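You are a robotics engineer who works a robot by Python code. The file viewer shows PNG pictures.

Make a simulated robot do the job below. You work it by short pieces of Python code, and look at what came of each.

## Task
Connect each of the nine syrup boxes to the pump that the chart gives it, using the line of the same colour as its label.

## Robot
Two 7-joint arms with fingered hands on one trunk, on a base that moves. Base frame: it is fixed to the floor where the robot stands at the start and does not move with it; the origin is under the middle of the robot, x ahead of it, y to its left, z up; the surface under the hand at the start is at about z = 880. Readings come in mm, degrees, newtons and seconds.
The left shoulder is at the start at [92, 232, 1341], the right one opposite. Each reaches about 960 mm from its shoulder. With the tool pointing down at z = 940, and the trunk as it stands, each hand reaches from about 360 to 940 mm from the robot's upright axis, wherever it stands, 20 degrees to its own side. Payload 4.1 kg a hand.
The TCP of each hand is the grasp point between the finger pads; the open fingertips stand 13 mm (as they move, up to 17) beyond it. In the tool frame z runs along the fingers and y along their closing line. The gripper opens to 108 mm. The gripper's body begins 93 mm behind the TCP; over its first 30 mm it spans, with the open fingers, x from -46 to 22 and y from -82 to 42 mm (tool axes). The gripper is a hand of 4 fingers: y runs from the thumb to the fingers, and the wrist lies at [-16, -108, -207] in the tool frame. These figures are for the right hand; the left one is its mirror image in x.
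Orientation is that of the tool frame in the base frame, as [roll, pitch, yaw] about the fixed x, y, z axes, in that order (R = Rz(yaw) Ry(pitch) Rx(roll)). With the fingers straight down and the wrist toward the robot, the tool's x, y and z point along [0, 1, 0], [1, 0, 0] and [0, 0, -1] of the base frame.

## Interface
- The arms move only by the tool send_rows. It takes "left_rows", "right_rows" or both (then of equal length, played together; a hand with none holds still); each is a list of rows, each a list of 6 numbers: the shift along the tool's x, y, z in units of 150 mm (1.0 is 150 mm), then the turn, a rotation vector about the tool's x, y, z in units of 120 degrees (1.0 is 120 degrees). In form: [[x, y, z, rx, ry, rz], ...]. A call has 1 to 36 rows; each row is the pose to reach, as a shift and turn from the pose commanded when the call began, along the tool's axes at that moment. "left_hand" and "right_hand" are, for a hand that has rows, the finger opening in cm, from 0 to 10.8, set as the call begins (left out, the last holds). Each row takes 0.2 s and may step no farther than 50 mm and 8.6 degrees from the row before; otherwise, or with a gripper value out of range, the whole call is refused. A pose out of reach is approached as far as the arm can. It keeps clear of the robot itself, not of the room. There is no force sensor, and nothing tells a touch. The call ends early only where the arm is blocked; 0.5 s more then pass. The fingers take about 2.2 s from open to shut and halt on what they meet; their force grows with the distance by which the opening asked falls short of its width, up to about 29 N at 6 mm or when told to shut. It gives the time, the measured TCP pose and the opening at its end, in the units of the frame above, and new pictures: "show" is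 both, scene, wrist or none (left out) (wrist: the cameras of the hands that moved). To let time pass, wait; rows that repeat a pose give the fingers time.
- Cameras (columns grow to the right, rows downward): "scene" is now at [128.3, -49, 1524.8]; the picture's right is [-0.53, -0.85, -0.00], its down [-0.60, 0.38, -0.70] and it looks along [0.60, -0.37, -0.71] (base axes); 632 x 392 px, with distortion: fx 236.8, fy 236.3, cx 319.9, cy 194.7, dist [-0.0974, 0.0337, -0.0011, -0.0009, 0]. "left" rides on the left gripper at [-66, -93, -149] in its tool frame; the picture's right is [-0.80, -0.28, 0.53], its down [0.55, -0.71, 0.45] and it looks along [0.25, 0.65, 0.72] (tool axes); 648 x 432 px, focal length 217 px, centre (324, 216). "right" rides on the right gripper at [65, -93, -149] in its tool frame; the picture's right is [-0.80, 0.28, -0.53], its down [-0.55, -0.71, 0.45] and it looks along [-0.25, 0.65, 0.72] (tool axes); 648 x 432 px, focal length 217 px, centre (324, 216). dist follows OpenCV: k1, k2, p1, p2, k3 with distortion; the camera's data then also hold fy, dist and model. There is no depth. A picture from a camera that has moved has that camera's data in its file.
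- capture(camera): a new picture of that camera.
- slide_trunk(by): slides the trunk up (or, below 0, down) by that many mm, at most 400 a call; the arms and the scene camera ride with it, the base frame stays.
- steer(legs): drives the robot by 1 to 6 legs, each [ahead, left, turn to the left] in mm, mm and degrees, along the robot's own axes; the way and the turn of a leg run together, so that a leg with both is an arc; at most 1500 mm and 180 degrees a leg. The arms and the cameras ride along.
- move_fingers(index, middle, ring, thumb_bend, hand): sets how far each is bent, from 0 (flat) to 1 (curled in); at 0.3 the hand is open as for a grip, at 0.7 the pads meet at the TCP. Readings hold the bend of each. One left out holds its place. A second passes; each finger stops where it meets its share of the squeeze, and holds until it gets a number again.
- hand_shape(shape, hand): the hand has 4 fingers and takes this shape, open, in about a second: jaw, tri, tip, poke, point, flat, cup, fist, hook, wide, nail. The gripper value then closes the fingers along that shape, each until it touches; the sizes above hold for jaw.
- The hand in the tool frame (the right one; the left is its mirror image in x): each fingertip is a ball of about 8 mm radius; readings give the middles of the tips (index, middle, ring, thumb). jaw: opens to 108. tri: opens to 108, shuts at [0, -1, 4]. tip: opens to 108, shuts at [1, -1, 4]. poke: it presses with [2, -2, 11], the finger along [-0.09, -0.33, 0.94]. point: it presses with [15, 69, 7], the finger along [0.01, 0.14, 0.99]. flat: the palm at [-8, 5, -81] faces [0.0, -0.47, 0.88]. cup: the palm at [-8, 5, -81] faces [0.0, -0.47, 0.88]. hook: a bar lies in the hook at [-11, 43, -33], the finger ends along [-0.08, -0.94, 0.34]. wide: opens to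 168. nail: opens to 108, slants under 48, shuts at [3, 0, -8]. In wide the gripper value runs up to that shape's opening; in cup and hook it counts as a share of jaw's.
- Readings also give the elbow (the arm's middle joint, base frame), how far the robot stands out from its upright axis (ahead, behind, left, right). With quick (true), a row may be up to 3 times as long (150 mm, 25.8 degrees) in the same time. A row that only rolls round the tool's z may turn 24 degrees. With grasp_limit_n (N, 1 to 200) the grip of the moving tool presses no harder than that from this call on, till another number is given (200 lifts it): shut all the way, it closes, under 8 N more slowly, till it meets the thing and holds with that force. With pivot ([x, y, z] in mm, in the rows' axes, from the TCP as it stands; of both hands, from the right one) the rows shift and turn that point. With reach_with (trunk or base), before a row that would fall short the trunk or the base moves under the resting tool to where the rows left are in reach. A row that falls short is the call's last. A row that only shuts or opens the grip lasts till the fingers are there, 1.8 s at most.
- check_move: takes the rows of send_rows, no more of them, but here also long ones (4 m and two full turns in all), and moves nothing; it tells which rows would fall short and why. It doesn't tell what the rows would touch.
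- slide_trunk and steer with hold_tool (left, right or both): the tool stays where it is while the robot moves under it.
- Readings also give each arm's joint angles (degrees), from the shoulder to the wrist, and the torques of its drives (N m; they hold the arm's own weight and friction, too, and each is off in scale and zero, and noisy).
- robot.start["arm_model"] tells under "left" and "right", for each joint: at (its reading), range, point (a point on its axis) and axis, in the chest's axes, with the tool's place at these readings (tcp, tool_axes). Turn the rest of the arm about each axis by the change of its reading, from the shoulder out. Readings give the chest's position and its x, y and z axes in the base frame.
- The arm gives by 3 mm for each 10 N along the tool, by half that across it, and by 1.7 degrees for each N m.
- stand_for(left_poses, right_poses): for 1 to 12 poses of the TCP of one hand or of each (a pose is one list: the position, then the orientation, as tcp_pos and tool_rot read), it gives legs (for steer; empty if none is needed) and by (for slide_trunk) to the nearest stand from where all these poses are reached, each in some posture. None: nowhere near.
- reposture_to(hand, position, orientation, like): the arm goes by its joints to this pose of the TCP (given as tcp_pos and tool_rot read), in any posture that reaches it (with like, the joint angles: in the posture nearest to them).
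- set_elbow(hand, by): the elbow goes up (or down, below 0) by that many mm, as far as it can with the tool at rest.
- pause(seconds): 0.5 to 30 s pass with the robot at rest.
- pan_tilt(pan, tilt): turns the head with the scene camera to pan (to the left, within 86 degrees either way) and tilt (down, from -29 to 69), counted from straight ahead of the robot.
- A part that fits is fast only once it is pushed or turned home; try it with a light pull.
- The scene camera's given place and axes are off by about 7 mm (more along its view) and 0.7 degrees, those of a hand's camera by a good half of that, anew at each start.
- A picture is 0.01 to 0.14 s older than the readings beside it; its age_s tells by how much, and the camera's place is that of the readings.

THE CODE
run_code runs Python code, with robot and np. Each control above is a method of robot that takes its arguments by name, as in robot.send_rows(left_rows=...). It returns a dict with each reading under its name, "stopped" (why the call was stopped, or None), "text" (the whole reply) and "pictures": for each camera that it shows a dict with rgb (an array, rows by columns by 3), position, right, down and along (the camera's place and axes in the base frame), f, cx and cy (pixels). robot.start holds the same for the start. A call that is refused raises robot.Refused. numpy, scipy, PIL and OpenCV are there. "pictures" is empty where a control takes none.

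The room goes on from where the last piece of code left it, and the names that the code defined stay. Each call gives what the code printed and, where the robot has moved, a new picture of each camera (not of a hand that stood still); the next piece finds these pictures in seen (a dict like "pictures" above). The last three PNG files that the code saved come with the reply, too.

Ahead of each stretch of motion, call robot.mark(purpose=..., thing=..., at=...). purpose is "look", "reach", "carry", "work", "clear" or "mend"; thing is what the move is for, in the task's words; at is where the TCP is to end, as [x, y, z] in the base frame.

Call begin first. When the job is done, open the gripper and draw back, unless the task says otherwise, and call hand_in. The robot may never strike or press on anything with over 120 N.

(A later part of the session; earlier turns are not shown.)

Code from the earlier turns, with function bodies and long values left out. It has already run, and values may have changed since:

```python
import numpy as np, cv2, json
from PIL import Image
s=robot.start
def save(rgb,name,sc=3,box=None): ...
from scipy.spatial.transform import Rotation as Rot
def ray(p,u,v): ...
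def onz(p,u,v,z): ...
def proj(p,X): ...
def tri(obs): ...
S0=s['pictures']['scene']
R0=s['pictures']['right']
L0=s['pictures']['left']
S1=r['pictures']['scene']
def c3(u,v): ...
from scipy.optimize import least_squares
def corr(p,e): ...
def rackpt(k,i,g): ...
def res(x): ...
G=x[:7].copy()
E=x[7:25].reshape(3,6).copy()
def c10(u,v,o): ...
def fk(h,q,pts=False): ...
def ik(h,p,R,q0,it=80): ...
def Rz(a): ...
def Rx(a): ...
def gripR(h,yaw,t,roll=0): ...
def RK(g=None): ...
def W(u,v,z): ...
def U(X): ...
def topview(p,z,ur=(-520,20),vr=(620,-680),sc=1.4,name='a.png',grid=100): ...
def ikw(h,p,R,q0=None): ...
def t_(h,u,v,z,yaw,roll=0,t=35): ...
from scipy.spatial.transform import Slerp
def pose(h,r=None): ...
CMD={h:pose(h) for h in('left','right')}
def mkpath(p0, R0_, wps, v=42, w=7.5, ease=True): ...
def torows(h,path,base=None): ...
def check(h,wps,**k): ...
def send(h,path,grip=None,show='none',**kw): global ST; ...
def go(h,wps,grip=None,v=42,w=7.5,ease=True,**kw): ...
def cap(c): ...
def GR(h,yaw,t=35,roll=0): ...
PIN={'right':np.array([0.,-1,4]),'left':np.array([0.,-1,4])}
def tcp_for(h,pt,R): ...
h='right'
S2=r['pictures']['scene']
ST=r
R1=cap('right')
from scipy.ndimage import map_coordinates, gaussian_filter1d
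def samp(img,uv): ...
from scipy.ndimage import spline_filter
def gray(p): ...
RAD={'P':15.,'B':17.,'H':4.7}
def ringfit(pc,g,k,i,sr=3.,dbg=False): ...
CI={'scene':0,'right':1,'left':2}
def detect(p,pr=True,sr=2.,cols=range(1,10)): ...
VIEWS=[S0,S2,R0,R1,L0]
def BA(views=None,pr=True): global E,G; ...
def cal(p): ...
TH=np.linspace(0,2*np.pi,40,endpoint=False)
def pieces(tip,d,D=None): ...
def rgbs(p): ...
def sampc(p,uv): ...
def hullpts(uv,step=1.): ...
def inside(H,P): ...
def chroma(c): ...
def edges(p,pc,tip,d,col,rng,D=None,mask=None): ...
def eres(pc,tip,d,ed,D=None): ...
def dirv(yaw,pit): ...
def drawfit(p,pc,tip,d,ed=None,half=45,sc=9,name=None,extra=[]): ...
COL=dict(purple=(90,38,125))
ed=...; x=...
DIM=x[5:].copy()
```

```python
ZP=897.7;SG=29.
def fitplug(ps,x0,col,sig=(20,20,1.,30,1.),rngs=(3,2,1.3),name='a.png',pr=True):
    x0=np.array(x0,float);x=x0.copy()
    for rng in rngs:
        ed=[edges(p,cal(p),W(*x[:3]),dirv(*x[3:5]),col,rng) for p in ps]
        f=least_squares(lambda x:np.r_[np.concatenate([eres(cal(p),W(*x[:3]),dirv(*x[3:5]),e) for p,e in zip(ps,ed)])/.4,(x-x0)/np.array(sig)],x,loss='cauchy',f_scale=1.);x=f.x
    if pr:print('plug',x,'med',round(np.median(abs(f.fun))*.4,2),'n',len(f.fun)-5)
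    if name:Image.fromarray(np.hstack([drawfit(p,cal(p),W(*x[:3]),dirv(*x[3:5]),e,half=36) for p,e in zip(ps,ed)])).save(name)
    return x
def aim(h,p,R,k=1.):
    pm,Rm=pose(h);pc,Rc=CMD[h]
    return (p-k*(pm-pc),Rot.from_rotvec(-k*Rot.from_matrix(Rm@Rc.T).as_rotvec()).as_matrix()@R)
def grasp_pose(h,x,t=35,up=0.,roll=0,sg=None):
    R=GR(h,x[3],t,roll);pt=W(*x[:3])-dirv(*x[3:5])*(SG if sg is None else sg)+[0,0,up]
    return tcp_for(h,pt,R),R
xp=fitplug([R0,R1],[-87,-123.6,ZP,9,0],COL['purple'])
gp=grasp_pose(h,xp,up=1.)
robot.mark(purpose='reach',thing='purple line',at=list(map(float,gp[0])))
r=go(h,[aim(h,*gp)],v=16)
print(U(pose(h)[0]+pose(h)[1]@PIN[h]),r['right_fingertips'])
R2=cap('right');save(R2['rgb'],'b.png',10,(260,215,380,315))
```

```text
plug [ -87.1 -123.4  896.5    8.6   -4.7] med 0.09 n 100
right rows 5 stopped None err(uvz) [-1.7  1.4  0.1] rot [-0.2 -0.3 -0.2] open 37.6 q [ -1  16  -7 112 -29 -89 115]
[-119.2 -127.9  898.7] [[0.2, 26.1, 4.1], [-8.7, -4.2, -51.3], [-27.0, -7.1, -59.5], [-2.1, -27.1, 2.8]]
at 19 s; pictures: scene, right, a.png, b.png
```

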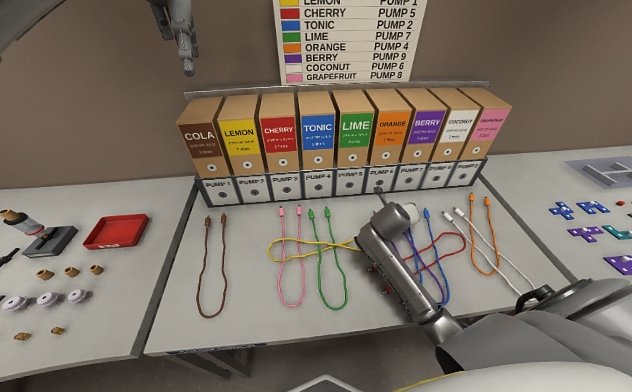

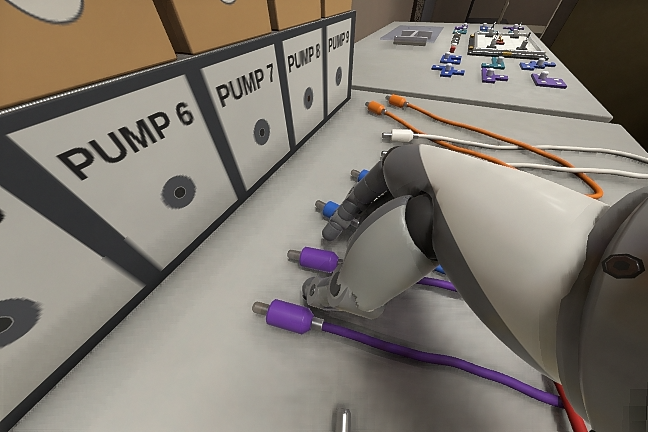

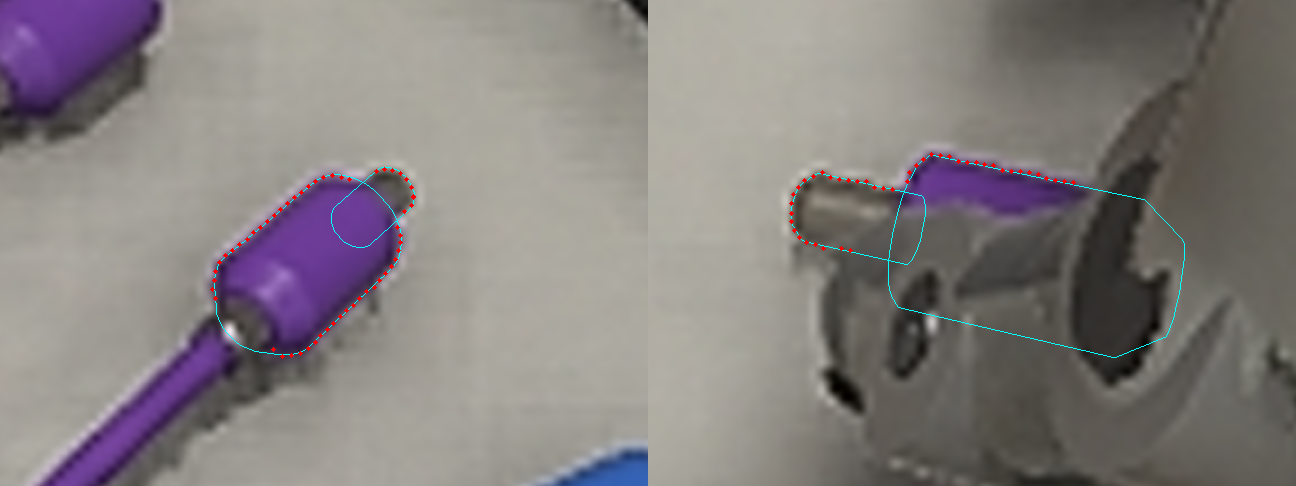

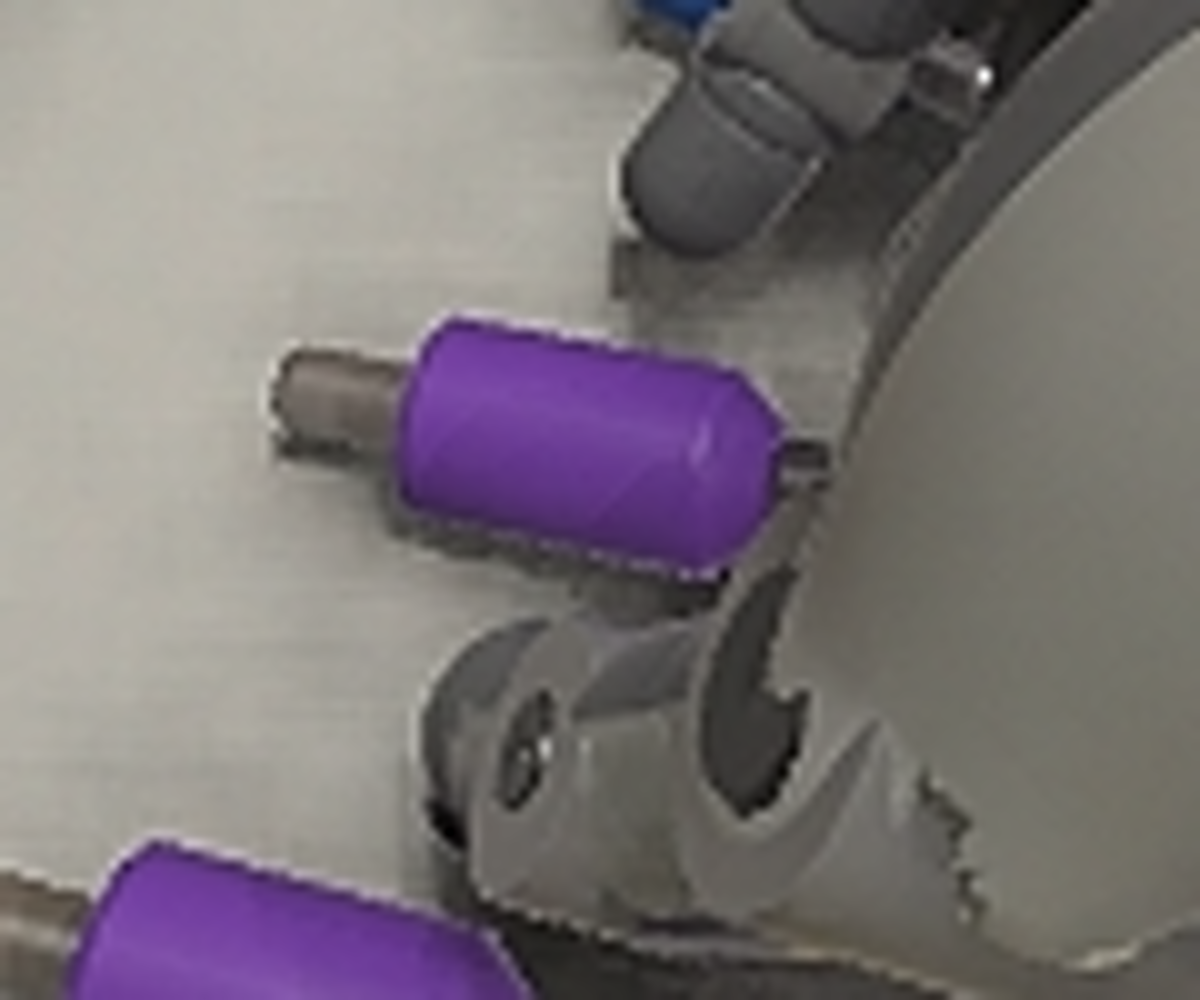

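```python
detect(R2);VIEWS.append(R2);BA()
xl=fitplug([R0,R1,R2],[-88.4,-72,ZP,10,0],COL['purple'],sig=(20,20,20,30,10),name=None)
xp=fitplug([R0,R1,R2],xp,COL['purple'],sig=(20,20,20,30,10),name=None)
print(fitplug([R2],xp,COL['purple'],sig=(20,20,20,30,10),name=None))
def intool(p,x):
    t,R=p['tool'];pc=cal(p);pn=corr(p,E[CI[p['cam']]])
    # express in camera, then via the mount into the tool frame
    M=lambda c:np.stack([c['right'],c['down'],c['along']],1)
    tip=pn['position']+M(pn)@M(pc).T@(W(*x[:3])-pc['position']);d=M(pn)@M(pc).T@dirv(*x[3:5])
    return R.T@(tip-t),R.T@d
tp,dd=intool(R2,xp);print('tip',tp,'dir',dd*100,'grip pt',tp-dd*SG)
def toolpt(p,X): return p['tool'][0]+np.atleast_2d(X)@p['tool'][1].T
pn=corr(R2,E[1]);ex=[]
for tpt in R2['tips'][[0,3]]:
    c=toolpt(R2,tpt)[0];v=c-pn['position'];v/=np.linalg.norm(v);a=np.cross(v,[0,0,1]);a/=np.linalg.norm(a);b=np.cross(v,a)
    ex+= [c+8*(np.outer(np.cos(TH),a)+np.outer(np.sin(TH),b)),c]
drawfit(R2,pn,toolpt(R2,tp)[0],R2['tool'][1]@dd,half=64,sc=10,name='a.png',extra=ex);
```

```text
P 6 [0.  1.1 0.3] 39 13.93 0.17
P 7 [0.  1.7 0.4] 47 13.88 0.15
P 8 [-0.   2.8  0.5] 44 13.87 0.15
P 9 [0.  3.3 0.4] 48 13.78 0.12
G [679.48, -359.31, -15.36, 111.13, 948.08, 1066.94, 0.5] sd [1.78, 1.03, 0.16, 0.58, 3.37, 2.95, 0.25]
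E [[-2.72, 5.41, 8.33, 0.44, -0.19, -0.01], [0.46, -0.52, 0.66, -0.38, -0.23, -0.13], [-1.66, -0.73, -0.99, -0.11, -0.21, -0.01]]
sdE [1.03, 1.61, 2.54, 0.08, 0.13, 0.14, 2.57, 1.58, 2.21, 0.17, 0.14, 0.15] rms 0.4494199330682686
V rms [0.16, 0.12, 0.29, 0.04, 0.03, 0.02]
plug [-88.4 -71.9 897.4  10.4  -0.3] med 0.12 n 341
plug [ -86.9 -123.4  895.8    8.6   -5.6] med 0.14 n 216
plug [ -85.9 -124.1  894.4   10.7   -3.3] med 0.14 n 120
[ -85.9 -124.1  894.4   10.7   -3.3]
tip [25.8 -0.9 25.7] dir [76.  -0.3 65. ] grip pt [ 3.7 -0.8  6.9]
at 19 s; pictures: a.png
```

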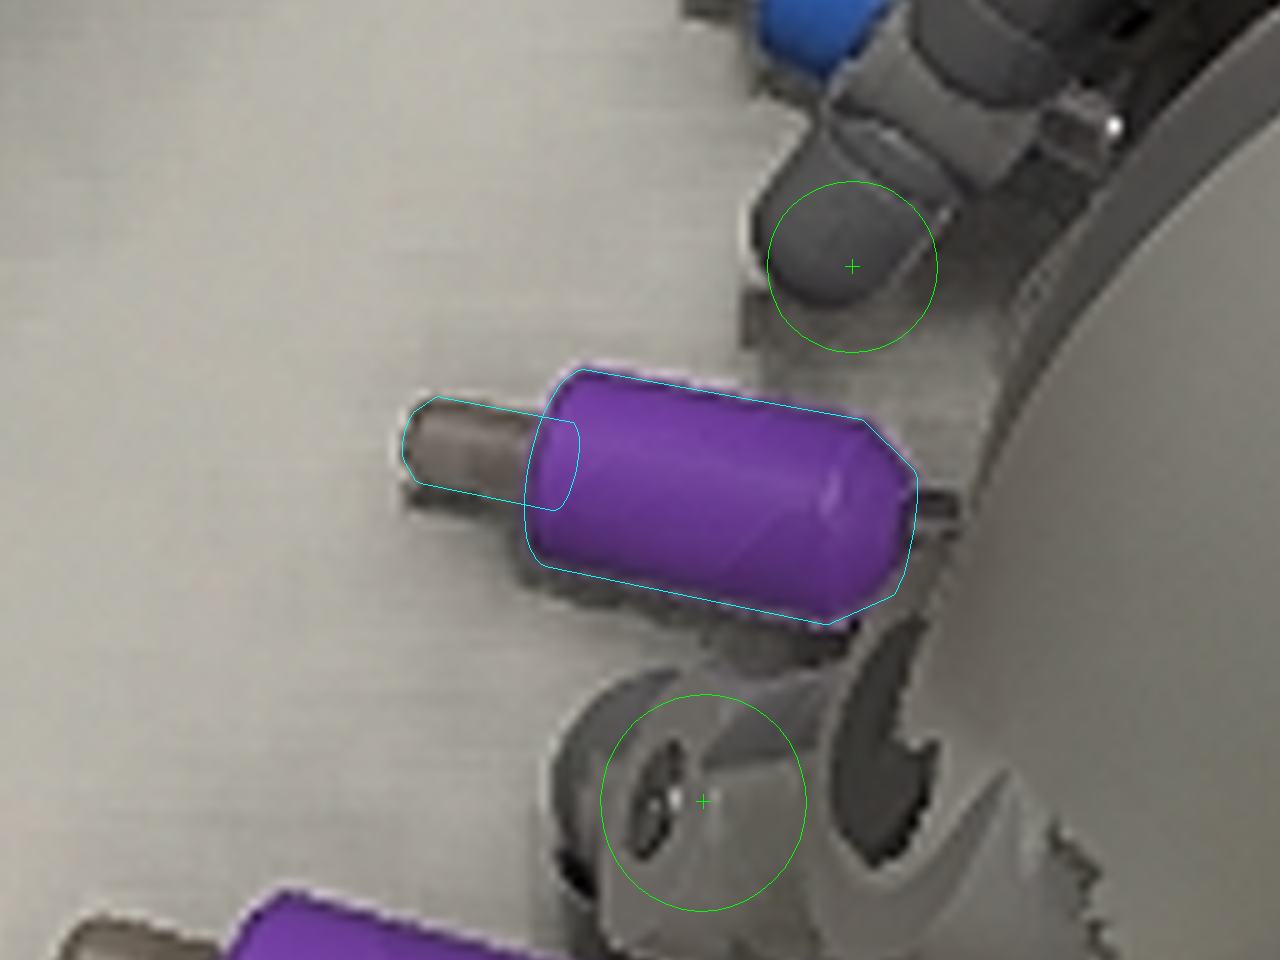

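```python
def shift(h,du,dv,dz,R=None): return (CMD[h][0]+RK()[1]@np.array([du,dv,dz],float),CMD[h][1] if R is None else R)
q=shift(h,3,1,-2)
robot.mark(purpose='reach',thing='purple line',at=list(map(float,q[0])))
r=send(h,[q,q,q,q,q],grip=0)
print(U(pose(h)[0]+pose(h)[1]@PIN[h]),r['right_fingertips'],r['time_s'])
R3=cap('right');detect(R3)
x3=fitplug([R3],xp,COL['purple'],sig=(20,20,2,30,2),name=None)
tp,dd=intool(R3,x3);print('tip',tp,'dir',dd*100,'grip pt',tp-dd*SG)
def balls(p):
    pn=corr(p,E[CI[p['cam']]]);ex=[]
    for tpt in p['tips'][[0,3]]:
        c=toolpt(p,tpt)[0];v=c-pn['position'];v/=np.linalg.norm(v);a=np.cross(v,[0,0,1]);a/=np.linalg.norm(a);b=np.cross(v,a)
        ex+= [c+8*(np.outer(np.cos(TH),a)+np.outer(np.sin(TH),b)),c]
    return ex
drawfit(R3,corr(R3,E[1]),toolpt(R3,tp)[0],R3['tool'][1]@dd,half=50,sc=12,name='a.png',extra=balls(R3));
```

```text
right rows 5 stopped None err(uvz) [-0.8  2.5  1.1] rot [-0.2 -0.3 -0.2] open 6.3 q [ -1  17  -8 111 -29 -89 116]
[-115.9 -125.9  897.7] [[0.5, 12.1, 5.0], [-8.7, -4.2, -51.3], [-27.0, -7.1, -59.5], [0.6, -13.4, 4.7]] 21.1
P 6 [ 0.  -0.1  0.8] 39 13.89 0.17
P 7 [0.  0.5 1.1] 48 13.9 0.16
P 8 [0.  1.7 1.2] 43 13.83 0.14
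P 9 [-0.   1.5  1.5] 48 13.87 0.16
plug [ -84.5 -125.1  895.2    7.8    3.7] med 0.24 n 33
tip [24.   2.8 23.9] dir [85.5  1.2 51.9] grip pt [-0.7  2.5  8.9]
at 22 s; pictures: scene, right, a.png
```

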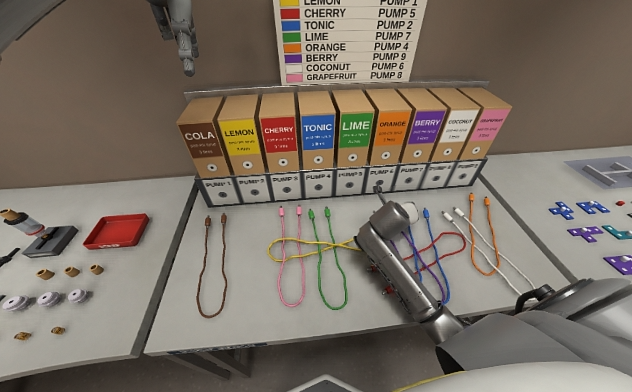

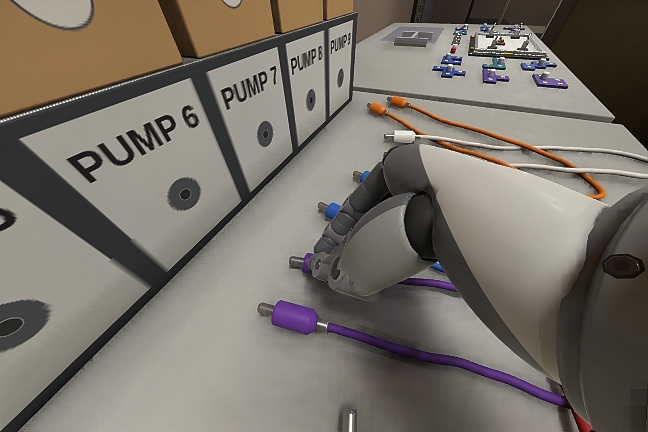

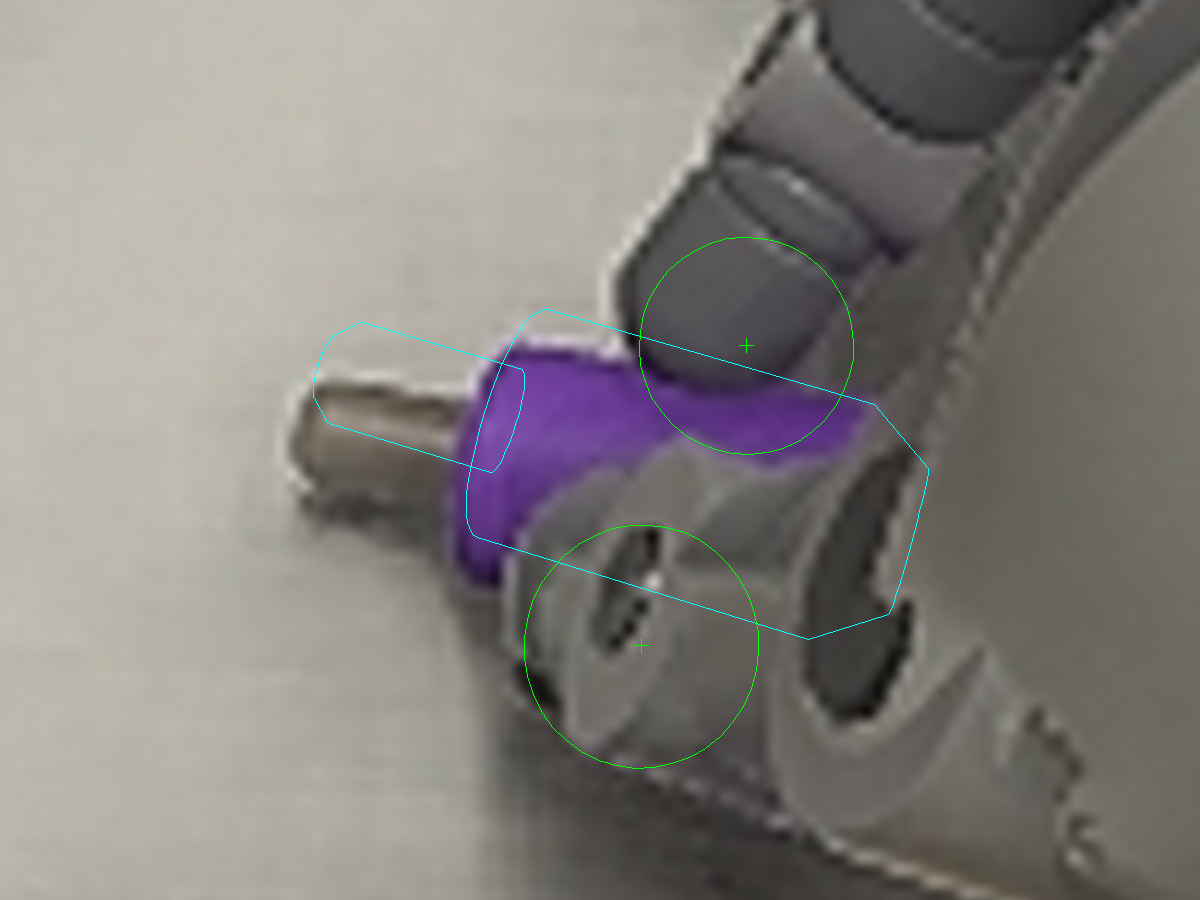

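```python
R0['tool']=pose('right',s);R0['tips']=np.array(s['right_fingertips'])
L0['tool']=pose('left',s);L0['tips']=np.array(s['left_fingertips'])
def crop(p,pc,c,half,sc,curves=[],asp=.75):
    x0,y0=np.round(c).astype(int)-[half,int(half*asp)]
    M=np.array([[sc,0,-x0*sc+(sc-1)/2],[0,sc,-y0*sc+(sc-1)/2]],float)
    im=cv2.warpAffine(p['rgb'],M,(2*half*sc,int(2*asp*half)*sc),flags=cv2.INTER_CUBIC)
    T=lambda u:np.round(np.atleast_2d(u)@M[:,:2].T+M[:,2]).astype(np.int32)
    for X in curves:
        X=np.atleast_2d(X)
        if len(X)==1: cv2.drawMarker(im,tuple(map(int,T(proj(pc,X))[0])),(0,255,0),0,14,1)
        else: cv2.polylines(im,[T(proj(pc,X))],True,(0,255,0),1)
    return im
rows=[]
for p in (R0,R2,L0):
    pn=corr(p,E[CI[p['cam']]]);ims=[]
    for k in (0,3):
        c=toolpt(p,p['tips'][k])[0];print(proj(pn,c))
        im=crop(p,pn,proj(pn,c),24,12,balls(p));ims.append(cv2.convertScaleAbs(im,alpha=1.4))
    rows.append(np.hstack(ims))
Image.fromarray(np.vstack(rows)).save('a.png')
print(ST['text'])
```

```text
[331.2 207.1]
[305.  342.9]
[331.7 236.2]
[316.9 289.6]
[319.6 205.4]
[348.6 338.3]
time_s: 21.1
left_tcp_pos: [651.1, 9.4, 1398.7]
left_tool_rot: [-179.9, -0.1, 90.0]
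left_opening: 100.7
left_shape: tip
left_bend: [0.31, 0.93, 0.95, 0.31]
left_fingertips: [[-1.6, 60.7, 2.7], [10.5, -4.3, -50.2], [26.3, -6.9, -60.2], [6.6, -61.4, 2.2]]
left_joint angles: [94.7, 33.9, -45.7, 99.7, 65.0, -111.4, 74.0]
left_joint torques: [30.66, 7.25, 8.59, 1.55, -2.01, 0.31, -0.22]
left_elbow: [465.5, 300.9, 1415.4]
right_tcp_pos: [532.0, -450.7, 901.0]
right_tool_rot: [179.9, -35.0, -6.8]
right_opening: 6.3
right_shape: tip
right_bend: [0.65, 0.93, 0.95, 0.67]
right_fingertips: [[0.5, 12.1, 5.0], [-8.7, -4.2, -51.3], [-27.0, -7.1, -59.5], [0.6, -13.4, 4.7]]
right_joint angles: [-0.9, 17.1, -8.1, 111.1, -28.9, -88.8, 115.8]
right_joint torques: [6.34, 4.82, 1.77, 8.82, -1.0, 0.34, 0.18]
right_elbow: [96.9, -348.4, 950.2]
right joints allow a turn about the tool's z of: [200.0, -360.0]
trunk travel left (down, up): [-825.0, 115.0]
robot x, y, heading: [-1.8, 0.6, -0.2]
stands out: [721.0, 289.0, 371.0, 494.0]
chest position: [4.6, -1.5, 1317.7]
chest axes: [[1.0, 0.0, -0.0035], [0.0, 1.0, 0.0008], [0.0035, -0.0008, 1.0]]
head pan, tilt: [-21.9, 45.0]
at 22 s; pictures: a.png
```

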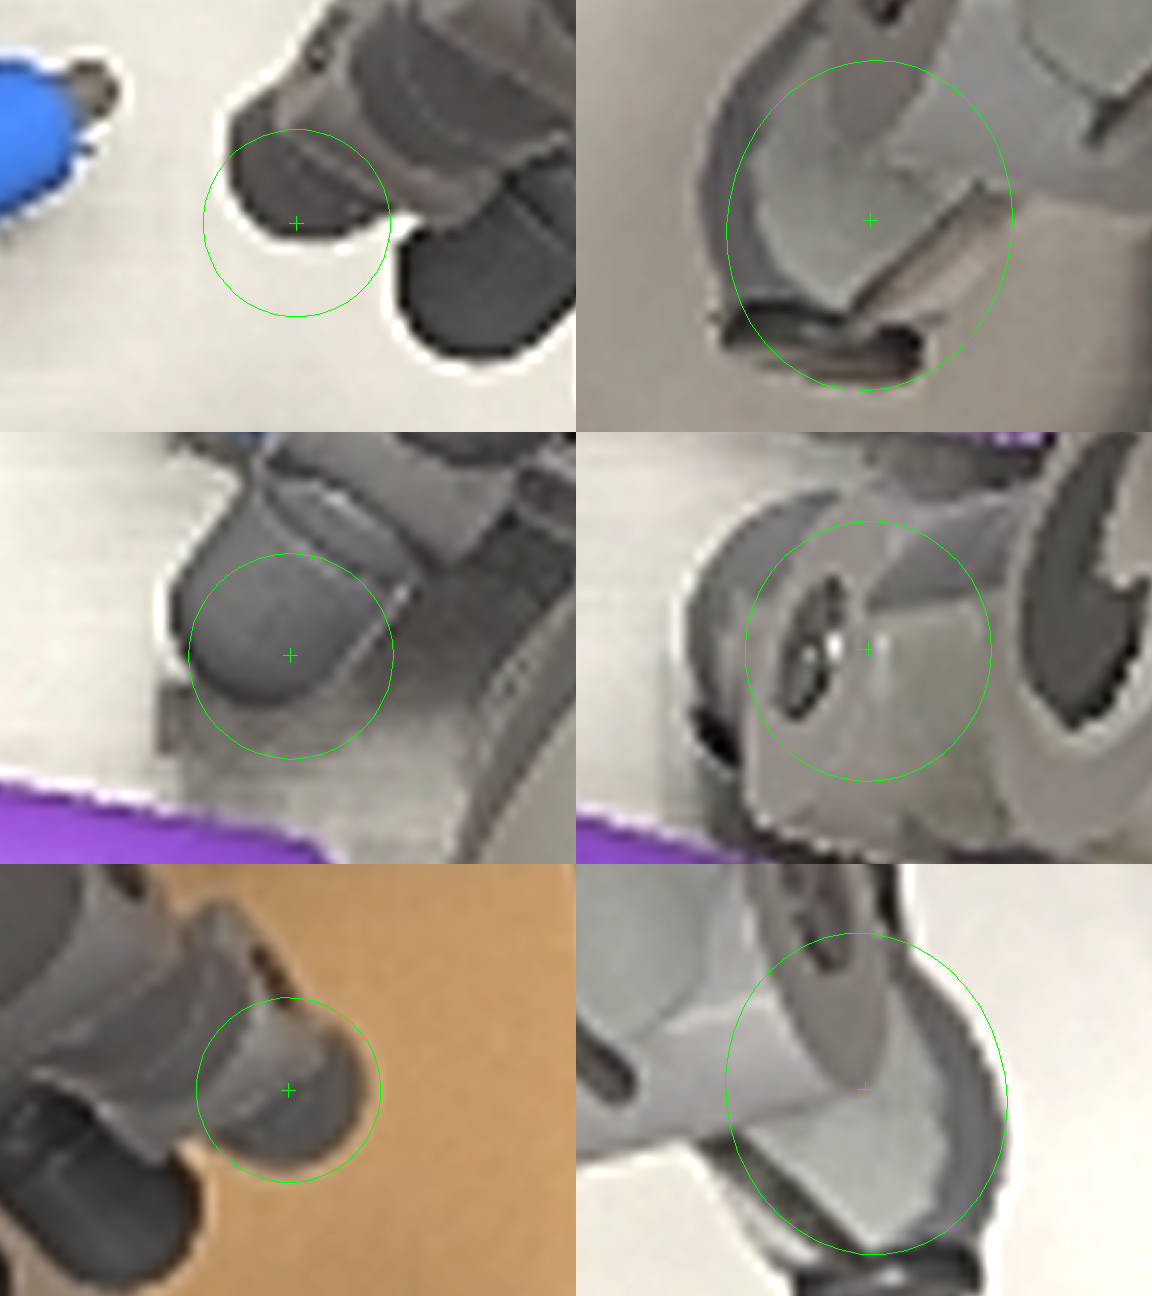

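```python
pn=corr(R0,E[1]);FT=[]
for p,k,d in((R0,0,(.6,-5.2)),(R2,0,(-2.7,-3.3)),(R0,3,(-2.3,-4.2)),(L0,0,(0,.2)),(L0,3,(0,.7))):
    X=toolpt(p,p['tips'][k])[0];FT.append((p,X,proj(corr(p,E[CI[p['cam']]]),X)+d))
EXTRA=[]
def BA(views=None,pr=True):
    global G,E,ZP
    views=VIEWS if views is None else views
    nv=len(views)
    def res(x):
        g=x[:7];Ee=x[7:25].reshape(3,6);V=x[25:].reshape(nv,6);r=[]
        for p,v in zip(views,V):
            if p['det']:
                pc=corr(p,Ee[CI[p['cam']]]+v)
                X=np.array([rackpt(d['k'],d['i'],g) for d in p['det']])
                r.append(((proj(pc,X).reshape(-1,2)-np.array([d['uv'] for d in p['det']]))/.15).ravel())
        for p,X,uv in FT: r.append((proj(corr(p,Ee[CI[p['cam']]]),X)-uv)/1.5)
        for fn in EXTRA: r.append(np.atleast_1d(fn(g,Ee)))
        r.append((Ee/np.array([[7,7,12,.6,.6,.6],[4,4,7,.4,.4,.4],[4,4,7,.4,.4,.4]])).ravel())
        r.append((V/np.array([.5,.5,.5,.1,.1,.1])).ravel())
        return np.concatenate(r)
    f=least_squares(res,np.r_[G,E.ravel(),np.concatenate([p.get('v',np.zeros(6)) for p in views])],loss='soft_l1',f_scale=2.)
    x=f.x;G=x[:7].copy();E=x[7:25].reshape(3,6).copy()
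    for p,v in zip(views,x[25:].reshape(nv,6)):p['v']=v
    sd=np.sqrt(np.diag(np.linalg.inv(f.jac.T@f.jac)))
    ZP=G[4]-50.6*G[3]/111.13
    if pr:
        print('G',np.round(G,2).tolist(),'sd',np.round(sd[:7],2).tolist(),'ZP',round(ZP,1));print('E',np.round(E,2).tolist());print('sdE',np.round(sd[13:25],2).tolist(),'rms',np.sqrt(np.mean(f.fun**2)))
        print('V rms',np.round(np.sqrt((x[25:].reshape(nv,6)**2).mean(0)),2).tolist())
VIEWS.append(R3);BA()
DIM*=G[3]/111.06
xl=fitplug([R0,R1,R2,R3],[-88.4,-72,ZP,10,0],COL['purple'],sig=(20,20,20,30,10),rngs=(5,3,2,1.3),name=None)
xp=fitplug([R0,R1,R2],[-87,-123.4,ZP-1.5,8.6,-5],COL['purple'],sig=(20,20,20,30,10),rngs=(5,3,2,1.3),name=None)
x3=fitplug([R3],xp,COL['purple'],sig=(20,20,.5,30,1),rngs=(5,4,3,2,1.3),name=None)
tp,dd=intool(R3,x3);g_=tp-dd*SG;print('tip',tp,'dir',dd*100,'grip pt',g_,'rel pinch uvz',RK()[1].T@R3['tool'][1]@(g_-R3['tips'][[0,3]].mean(0)))
drawfit(R3,corr(R3,E[1]),toolpt(R3,tp)[0],R3['tool'][1]@dd,half=50,sc=12,name='a.png',extra=balls(R3));
```

```text
G [680.67, -359.58, -15.29, 111.7, 943.35, 1062.83, 0.6] sd [1.07, 0.7, 0.14, 0.3, 2.14, 1.89, 0.26] ZP 892.5
E [[-2.53, 7.71, 8.13, 0.41, -0.24, -0.06], [0.58, 2.04, 3.58, -0.46, -0.27, -0.22], [-1.68, -0.49, 0.64, -0.2, -0.24, -0.03]]
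sdE [0.65, 1.0, 1.68, 0.07, 0.11, 0.13, 0.92, 1.02, 1.34, 0.19, 0.13, 0.13] rms 0.5098306648503866
V rms [0.31, 0.25, 0.18, 0.05, 0.05, 0.02]
plug [-88.9 -72.4 892.5  10.1  -0. ] med 0.14 n 501
plug [ -87.5 -124.1  890.9    8.8   -5.6] med 0.11 n 218
plug [ -87.7 -119.3  890.9   11.6   -2.8] med 0.09 n 70
tip [21.3 -2.8 26.9] dir [78.9 -5.7 61.1] grip pt [-1.6 -1.2  9.2] rel pinch uvz [ 0.6  0.6 -4.8]
at 22 s; pictures: a.png
```

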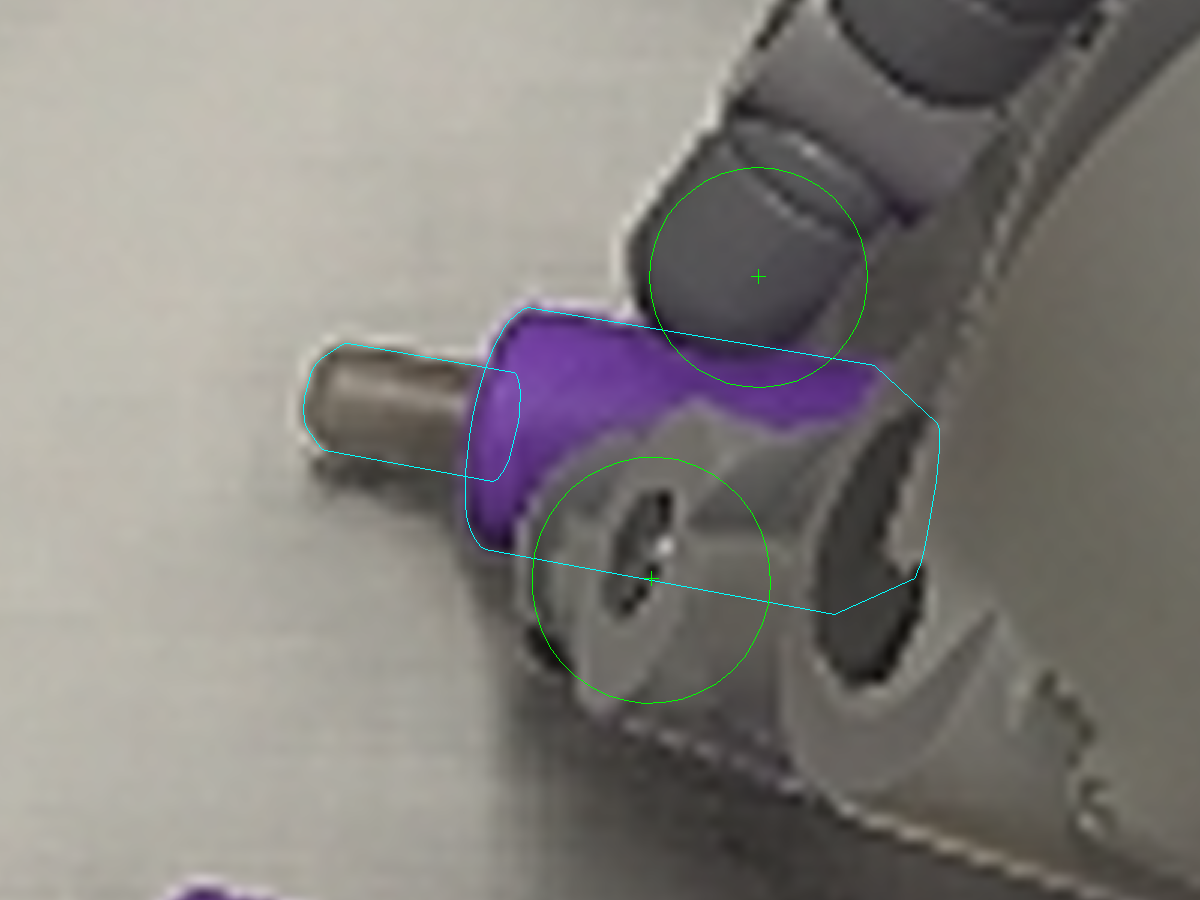

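```python
q=shift(h,0,0,-6.5)
robot.mark(purpose='mend',thing='purple line',at=list(map(float,q[0])))
c0=CMD[h]
r=send(h,[c0,c0,shift(h,0,0,-2),shift(h,0,0,-4.5),q,q],grip=3.0)
print(U(pose(h)[0]+pose(h)[1]@PIN[h]),r['right_fingertips'],r['right_joint torques'])
R4=cap('right');detect(R4)
x4=fitplug([R4],x3,COL['purple'],sig=(20,20,.7,30,2),rngs=(5,4,3,2,1.3),name=None)
tp,dd=intool(R4,x4);g_=tp-dd*SG;print('rel pinch uvz',RK()[1].T@R4['tool'][1]@(g_-R4['tips'][[0,3]].mean(0)))
drawfit(R4,corr(R4,E[1]),toolpt(R4,tp)[0],R4['tool'][1]@dd,half=50,sc=12,name='a.png',extra=balls(R4));
```

```text
right rows 6 stopped None err(uvz) [-1.6  0.5  1.1] rot [-0.2 -0.3 -0.2] open 31.8 q [ -1  17  -8 110 -29 -88 116]
[-118.1 -127.8  891.2] [[0.1, 22.6, 4.1], [-8.7, -4.2, -51.3], [-26.8, -7.9, -59.5], [-0.9, -23.6, 2.6]] [5.38, 4.72, 1.23, 7.77, -0.71, -0.09, -0.07]
P 6 [0.  0.5 0.7] 41 13.97 0.18
P 7 [0.  0.9 0.8] 47 14.01 0.18
P 8 [0. 2. 1.] 46 14.0 0.18
P 9 [-0.   2.3  1.1] 48 14.04 0.1
plug [ -85.4 -120.2  889.3   13.4   -2.9] med 0.12 n 123
rel pinch uvz [ 5.1  1.4 -0.7]
at 25 s; pictures: scene, right, a.png
```

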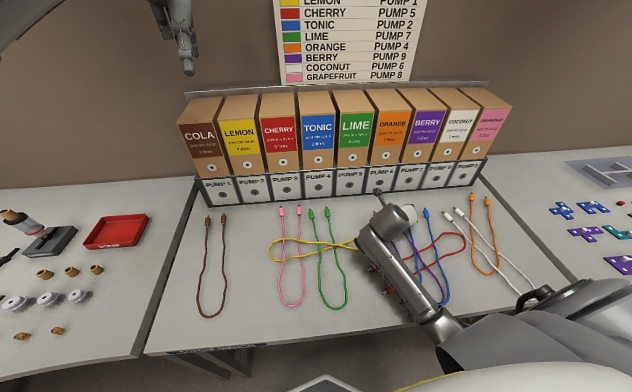

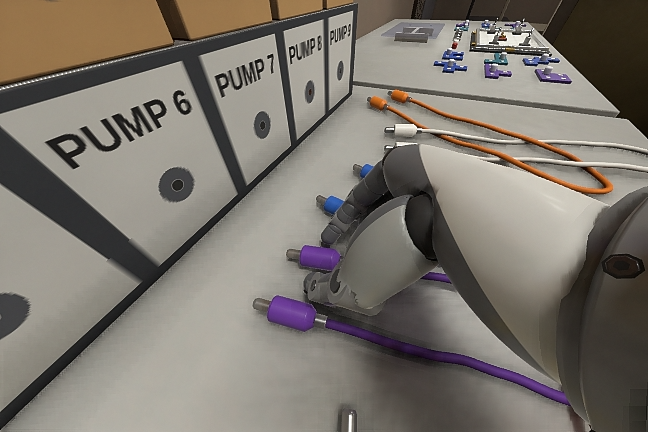

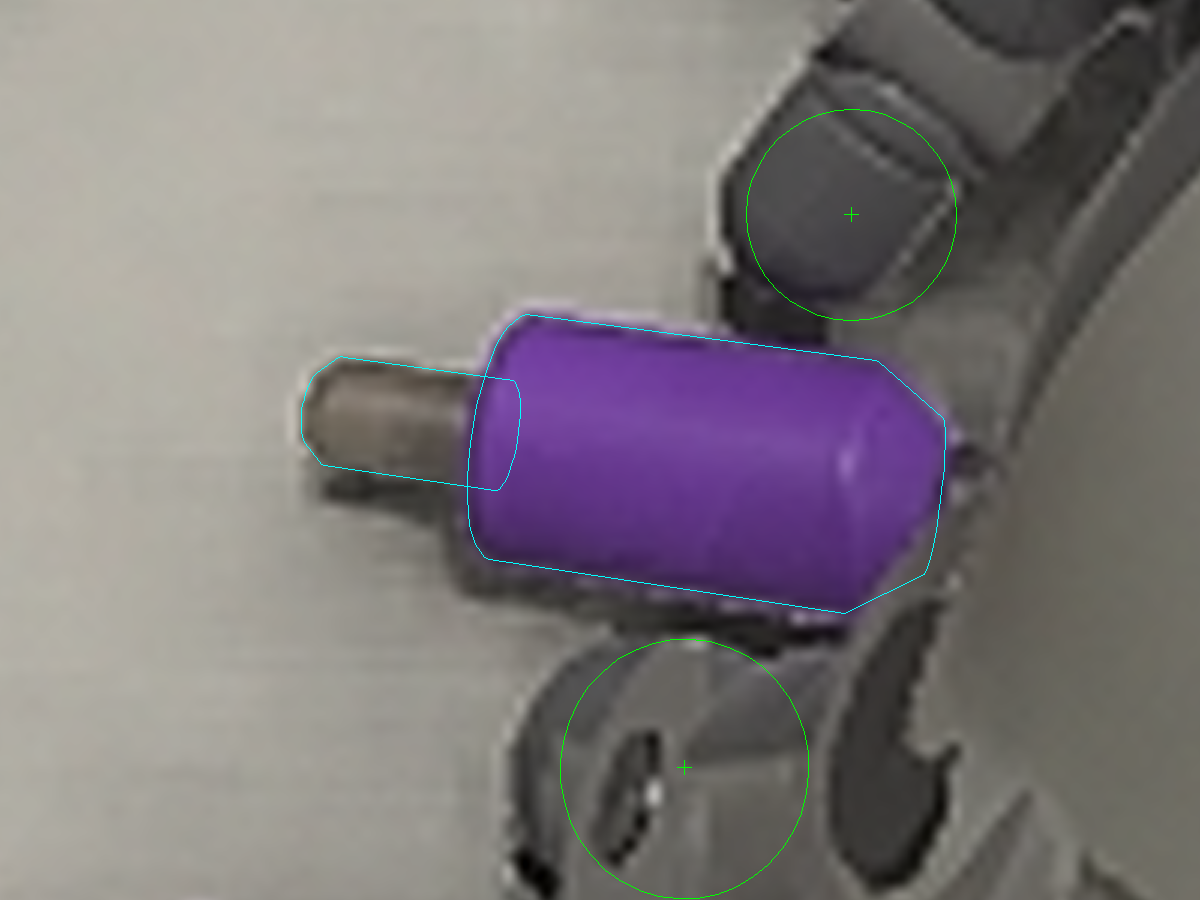

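```python
q=shift(h,3,1,-2)
r=send(h,[q,q,q,q],grip=0)
print(U(pose(h)[0]+pose(h)[1]@PIN[h]),r['right_fingertips'],r['right_joint torques'])
R5=cap('right');detect(R5)
x5=fitplug([R5],x4,COL['purple'],sig=(20,20,.7,30,2),rngs=(5,4,3,2,1.3),name=None)
tp,dd=intool(R5,x5);g_=tp-dd*SG;print(tp,dd*100,'rel pinch uvz',RK()[1].T@R5['tool'][1]@(g_-R5['tips'][[0,3]].mean(0)))
drawfit(R5,corr(R5,E[1]),toolpt(R5,tp)[0],R5['tool'][1]@dd,half=50,sc=12,name='a.png',extra=balls(R5));
```

```text
right rows 4 stopped None err(uvz) [-2.8  1.6  1.6] rot [ 0.1 -0.4 -0.2] open 12.2 q [ -1  17  -8 110 -29 -88 116]
[-116.2 -125.7  889.7] [[1.6, 11.4, 5.3], [-8.7, -4.2, -51.3], [-26.8, -7.9, -59.5], [-1.2, -18.9, 3.5]] [4.24, 4.4, 1.53, 6.14, -0.44, -0.25, -0.07]
P 6 [0.  1.  0.1] 42 13.95 0.21
P 7 [-0.   1.8  0.2] 47 13.97 0.17
P 8 [-0.   3.5  0.2] 46 13.96 0.18
P 9 [0.  4.7 0.1] 48 13.97 0.1
plug [ -86.2 -115.4  889.3   13.3   -4.3] med 0.17 n 83
[25.3 -6.8 22.3] [77.  -8.5 63.2] rel pinch uvz [1.9 0.8 2. ]
at 29 s; pictures: scene, right, a.png
```

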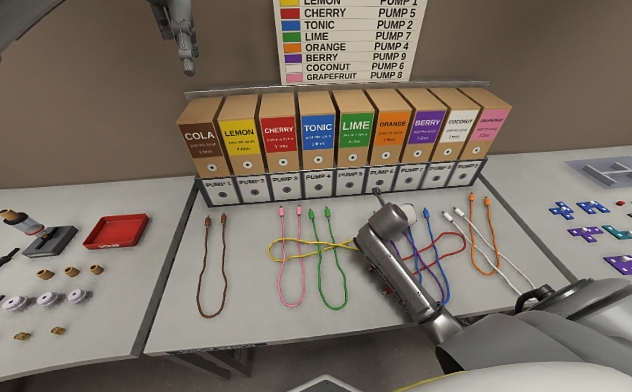

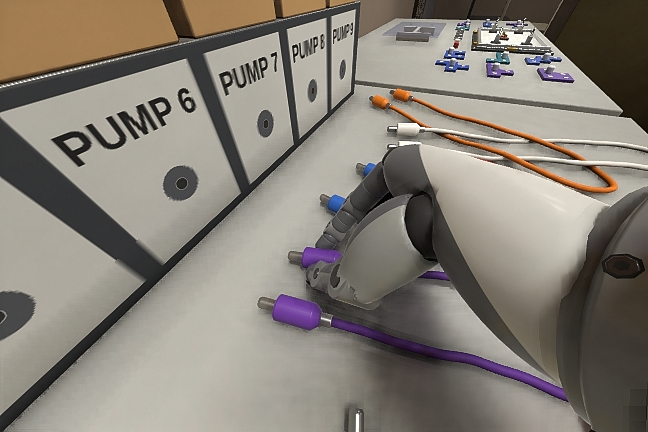

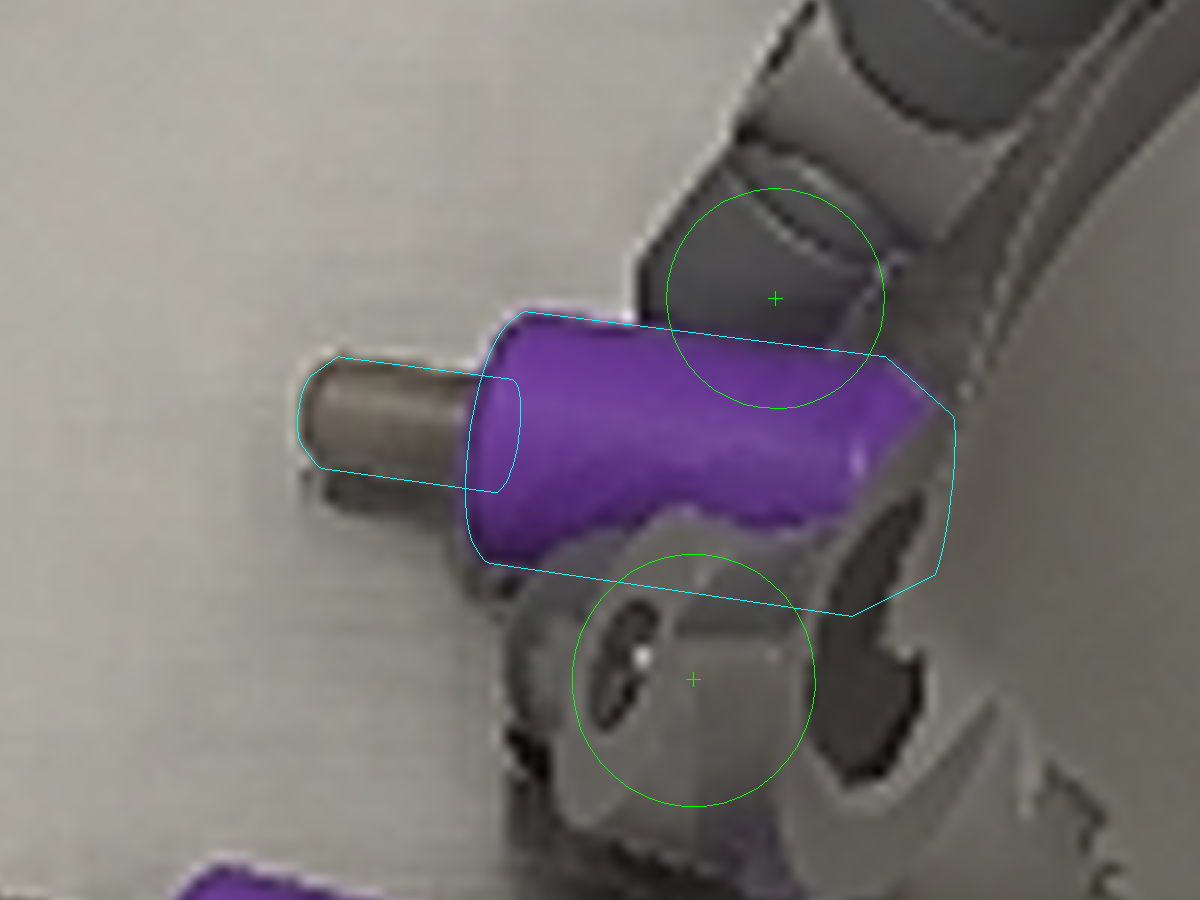

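```python
def minrot(a,b):
    c=np.cross(a,b);n=np.linalg.norm(c)
    return Rot.from_rotvec(c/n*np.arctan2(n,a@b)).as_matrix() if n>1e-9 else np.eye(3)
def ins_pose(h,k,i,tp,dd,gap,roll=0,off=(0,0)):
    R=GR(h,0,35,roll);n=RK()[1][:,0];R=minrot(R@dd,n)@R
    return rackpt(k,i,G)-n*gap+RK()[1]@np.array([0,off[0],off[1]])-R@tp,R
def up(h,dz,du=0,dv=0): return shift(h,du,dv,dz)
def mid(a,b,f,du=0,dv=0,dz=0):
    return (a[0]*(1-f)+b[0]*f+RK()[1]@np.array([du,dv,dz],float),Slerp([0,1],Rot.from_matrix([a[1],b[1]]))(f).as_matrix())
VIEWS+=[R4,R5];BA()
pre=ins_pose(h,'B',7,tp,dd,14,roll=15)
wps=[up(h,30),mid(CMD[h],pre,.75,du=-12,dz=15),pre]
check(h,wps,v=25)
robot.mark(purpose='carry',thing='purple line to the BERRY box',at=list(map(float,pre[0])))
r=go(h,wps,v=25)
R6=cap('right');detect(R6);print(r['right_fingertips'])
save(R6['rgb'],'a.png',3)
```

```text
G [681.09, -359.7, -15.27, 111.77, 942.98, 1062.54, 0.55] sd [1.03, 0.68, 0.13, 0.29, 2.07, 1.84, 0.26] ZP 892.1
E [[-2.36, 7.96, 8.15, 0.43, -0.26, -0.08], [0.59, 2.14, 3.89, -0.45, -0.27, -0.21], [-1.68, -0.44, 0.69, -0.19, -0.26, -0.05]]
sdE [0.64, 0.98, 1.65, 0.07, 0.11, 0.13, 0.92, 1.02, 1.32, 0.19, 0.13, 0.13] rms 0.5054474101057197
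V rms [0.33, 0.24, 0.2, 0.05, 0.06, 0.02]
11 every row is in reach
right fingertips at the last pose, as now bent (base frame): [[575.0, -575.0, 1060.0], [528.0, -557.0, 1108.0], [511.0, -548.0, 1103.0], [582.0, -551.0, 1066.0]]
right rows 11 stopped None err(uvz) [-2.  -0.3  2.3] rot [-0.   0.  -0.1] open 13.5 q [  19   24   15  112  -11 -108  109]
P 6 [ 0.  -1.  -3.1] 39 14.12 0.21
P 7 [ 0.  -2.2 -4. ] 35 14.13 0.21
P 8 [ 0.  -4.  -5.1] 48 14.32 0.18
P 9 [-0.  -8.2 -6.6] 46 14.19 0.18
B 6 [-0.  -1.3 -1. ] 30 14.89 0.11
B 7 [ 0.  -2.3 -1.5] 48 14.91 0.15
B 8 [ 0.  -3.8 -2. ] 48 14.87 0.18
B 9 [-0.  -6.  -2.5] 47 14.87 0.18
[[1.2, 11.3, 4.0], [-8.9, -2.0, -63.4], [-27.5, -4.2, -70.3], [0.0, -17.3, 2.5]]
at 34 s; pictures: scene, right, a.png
```

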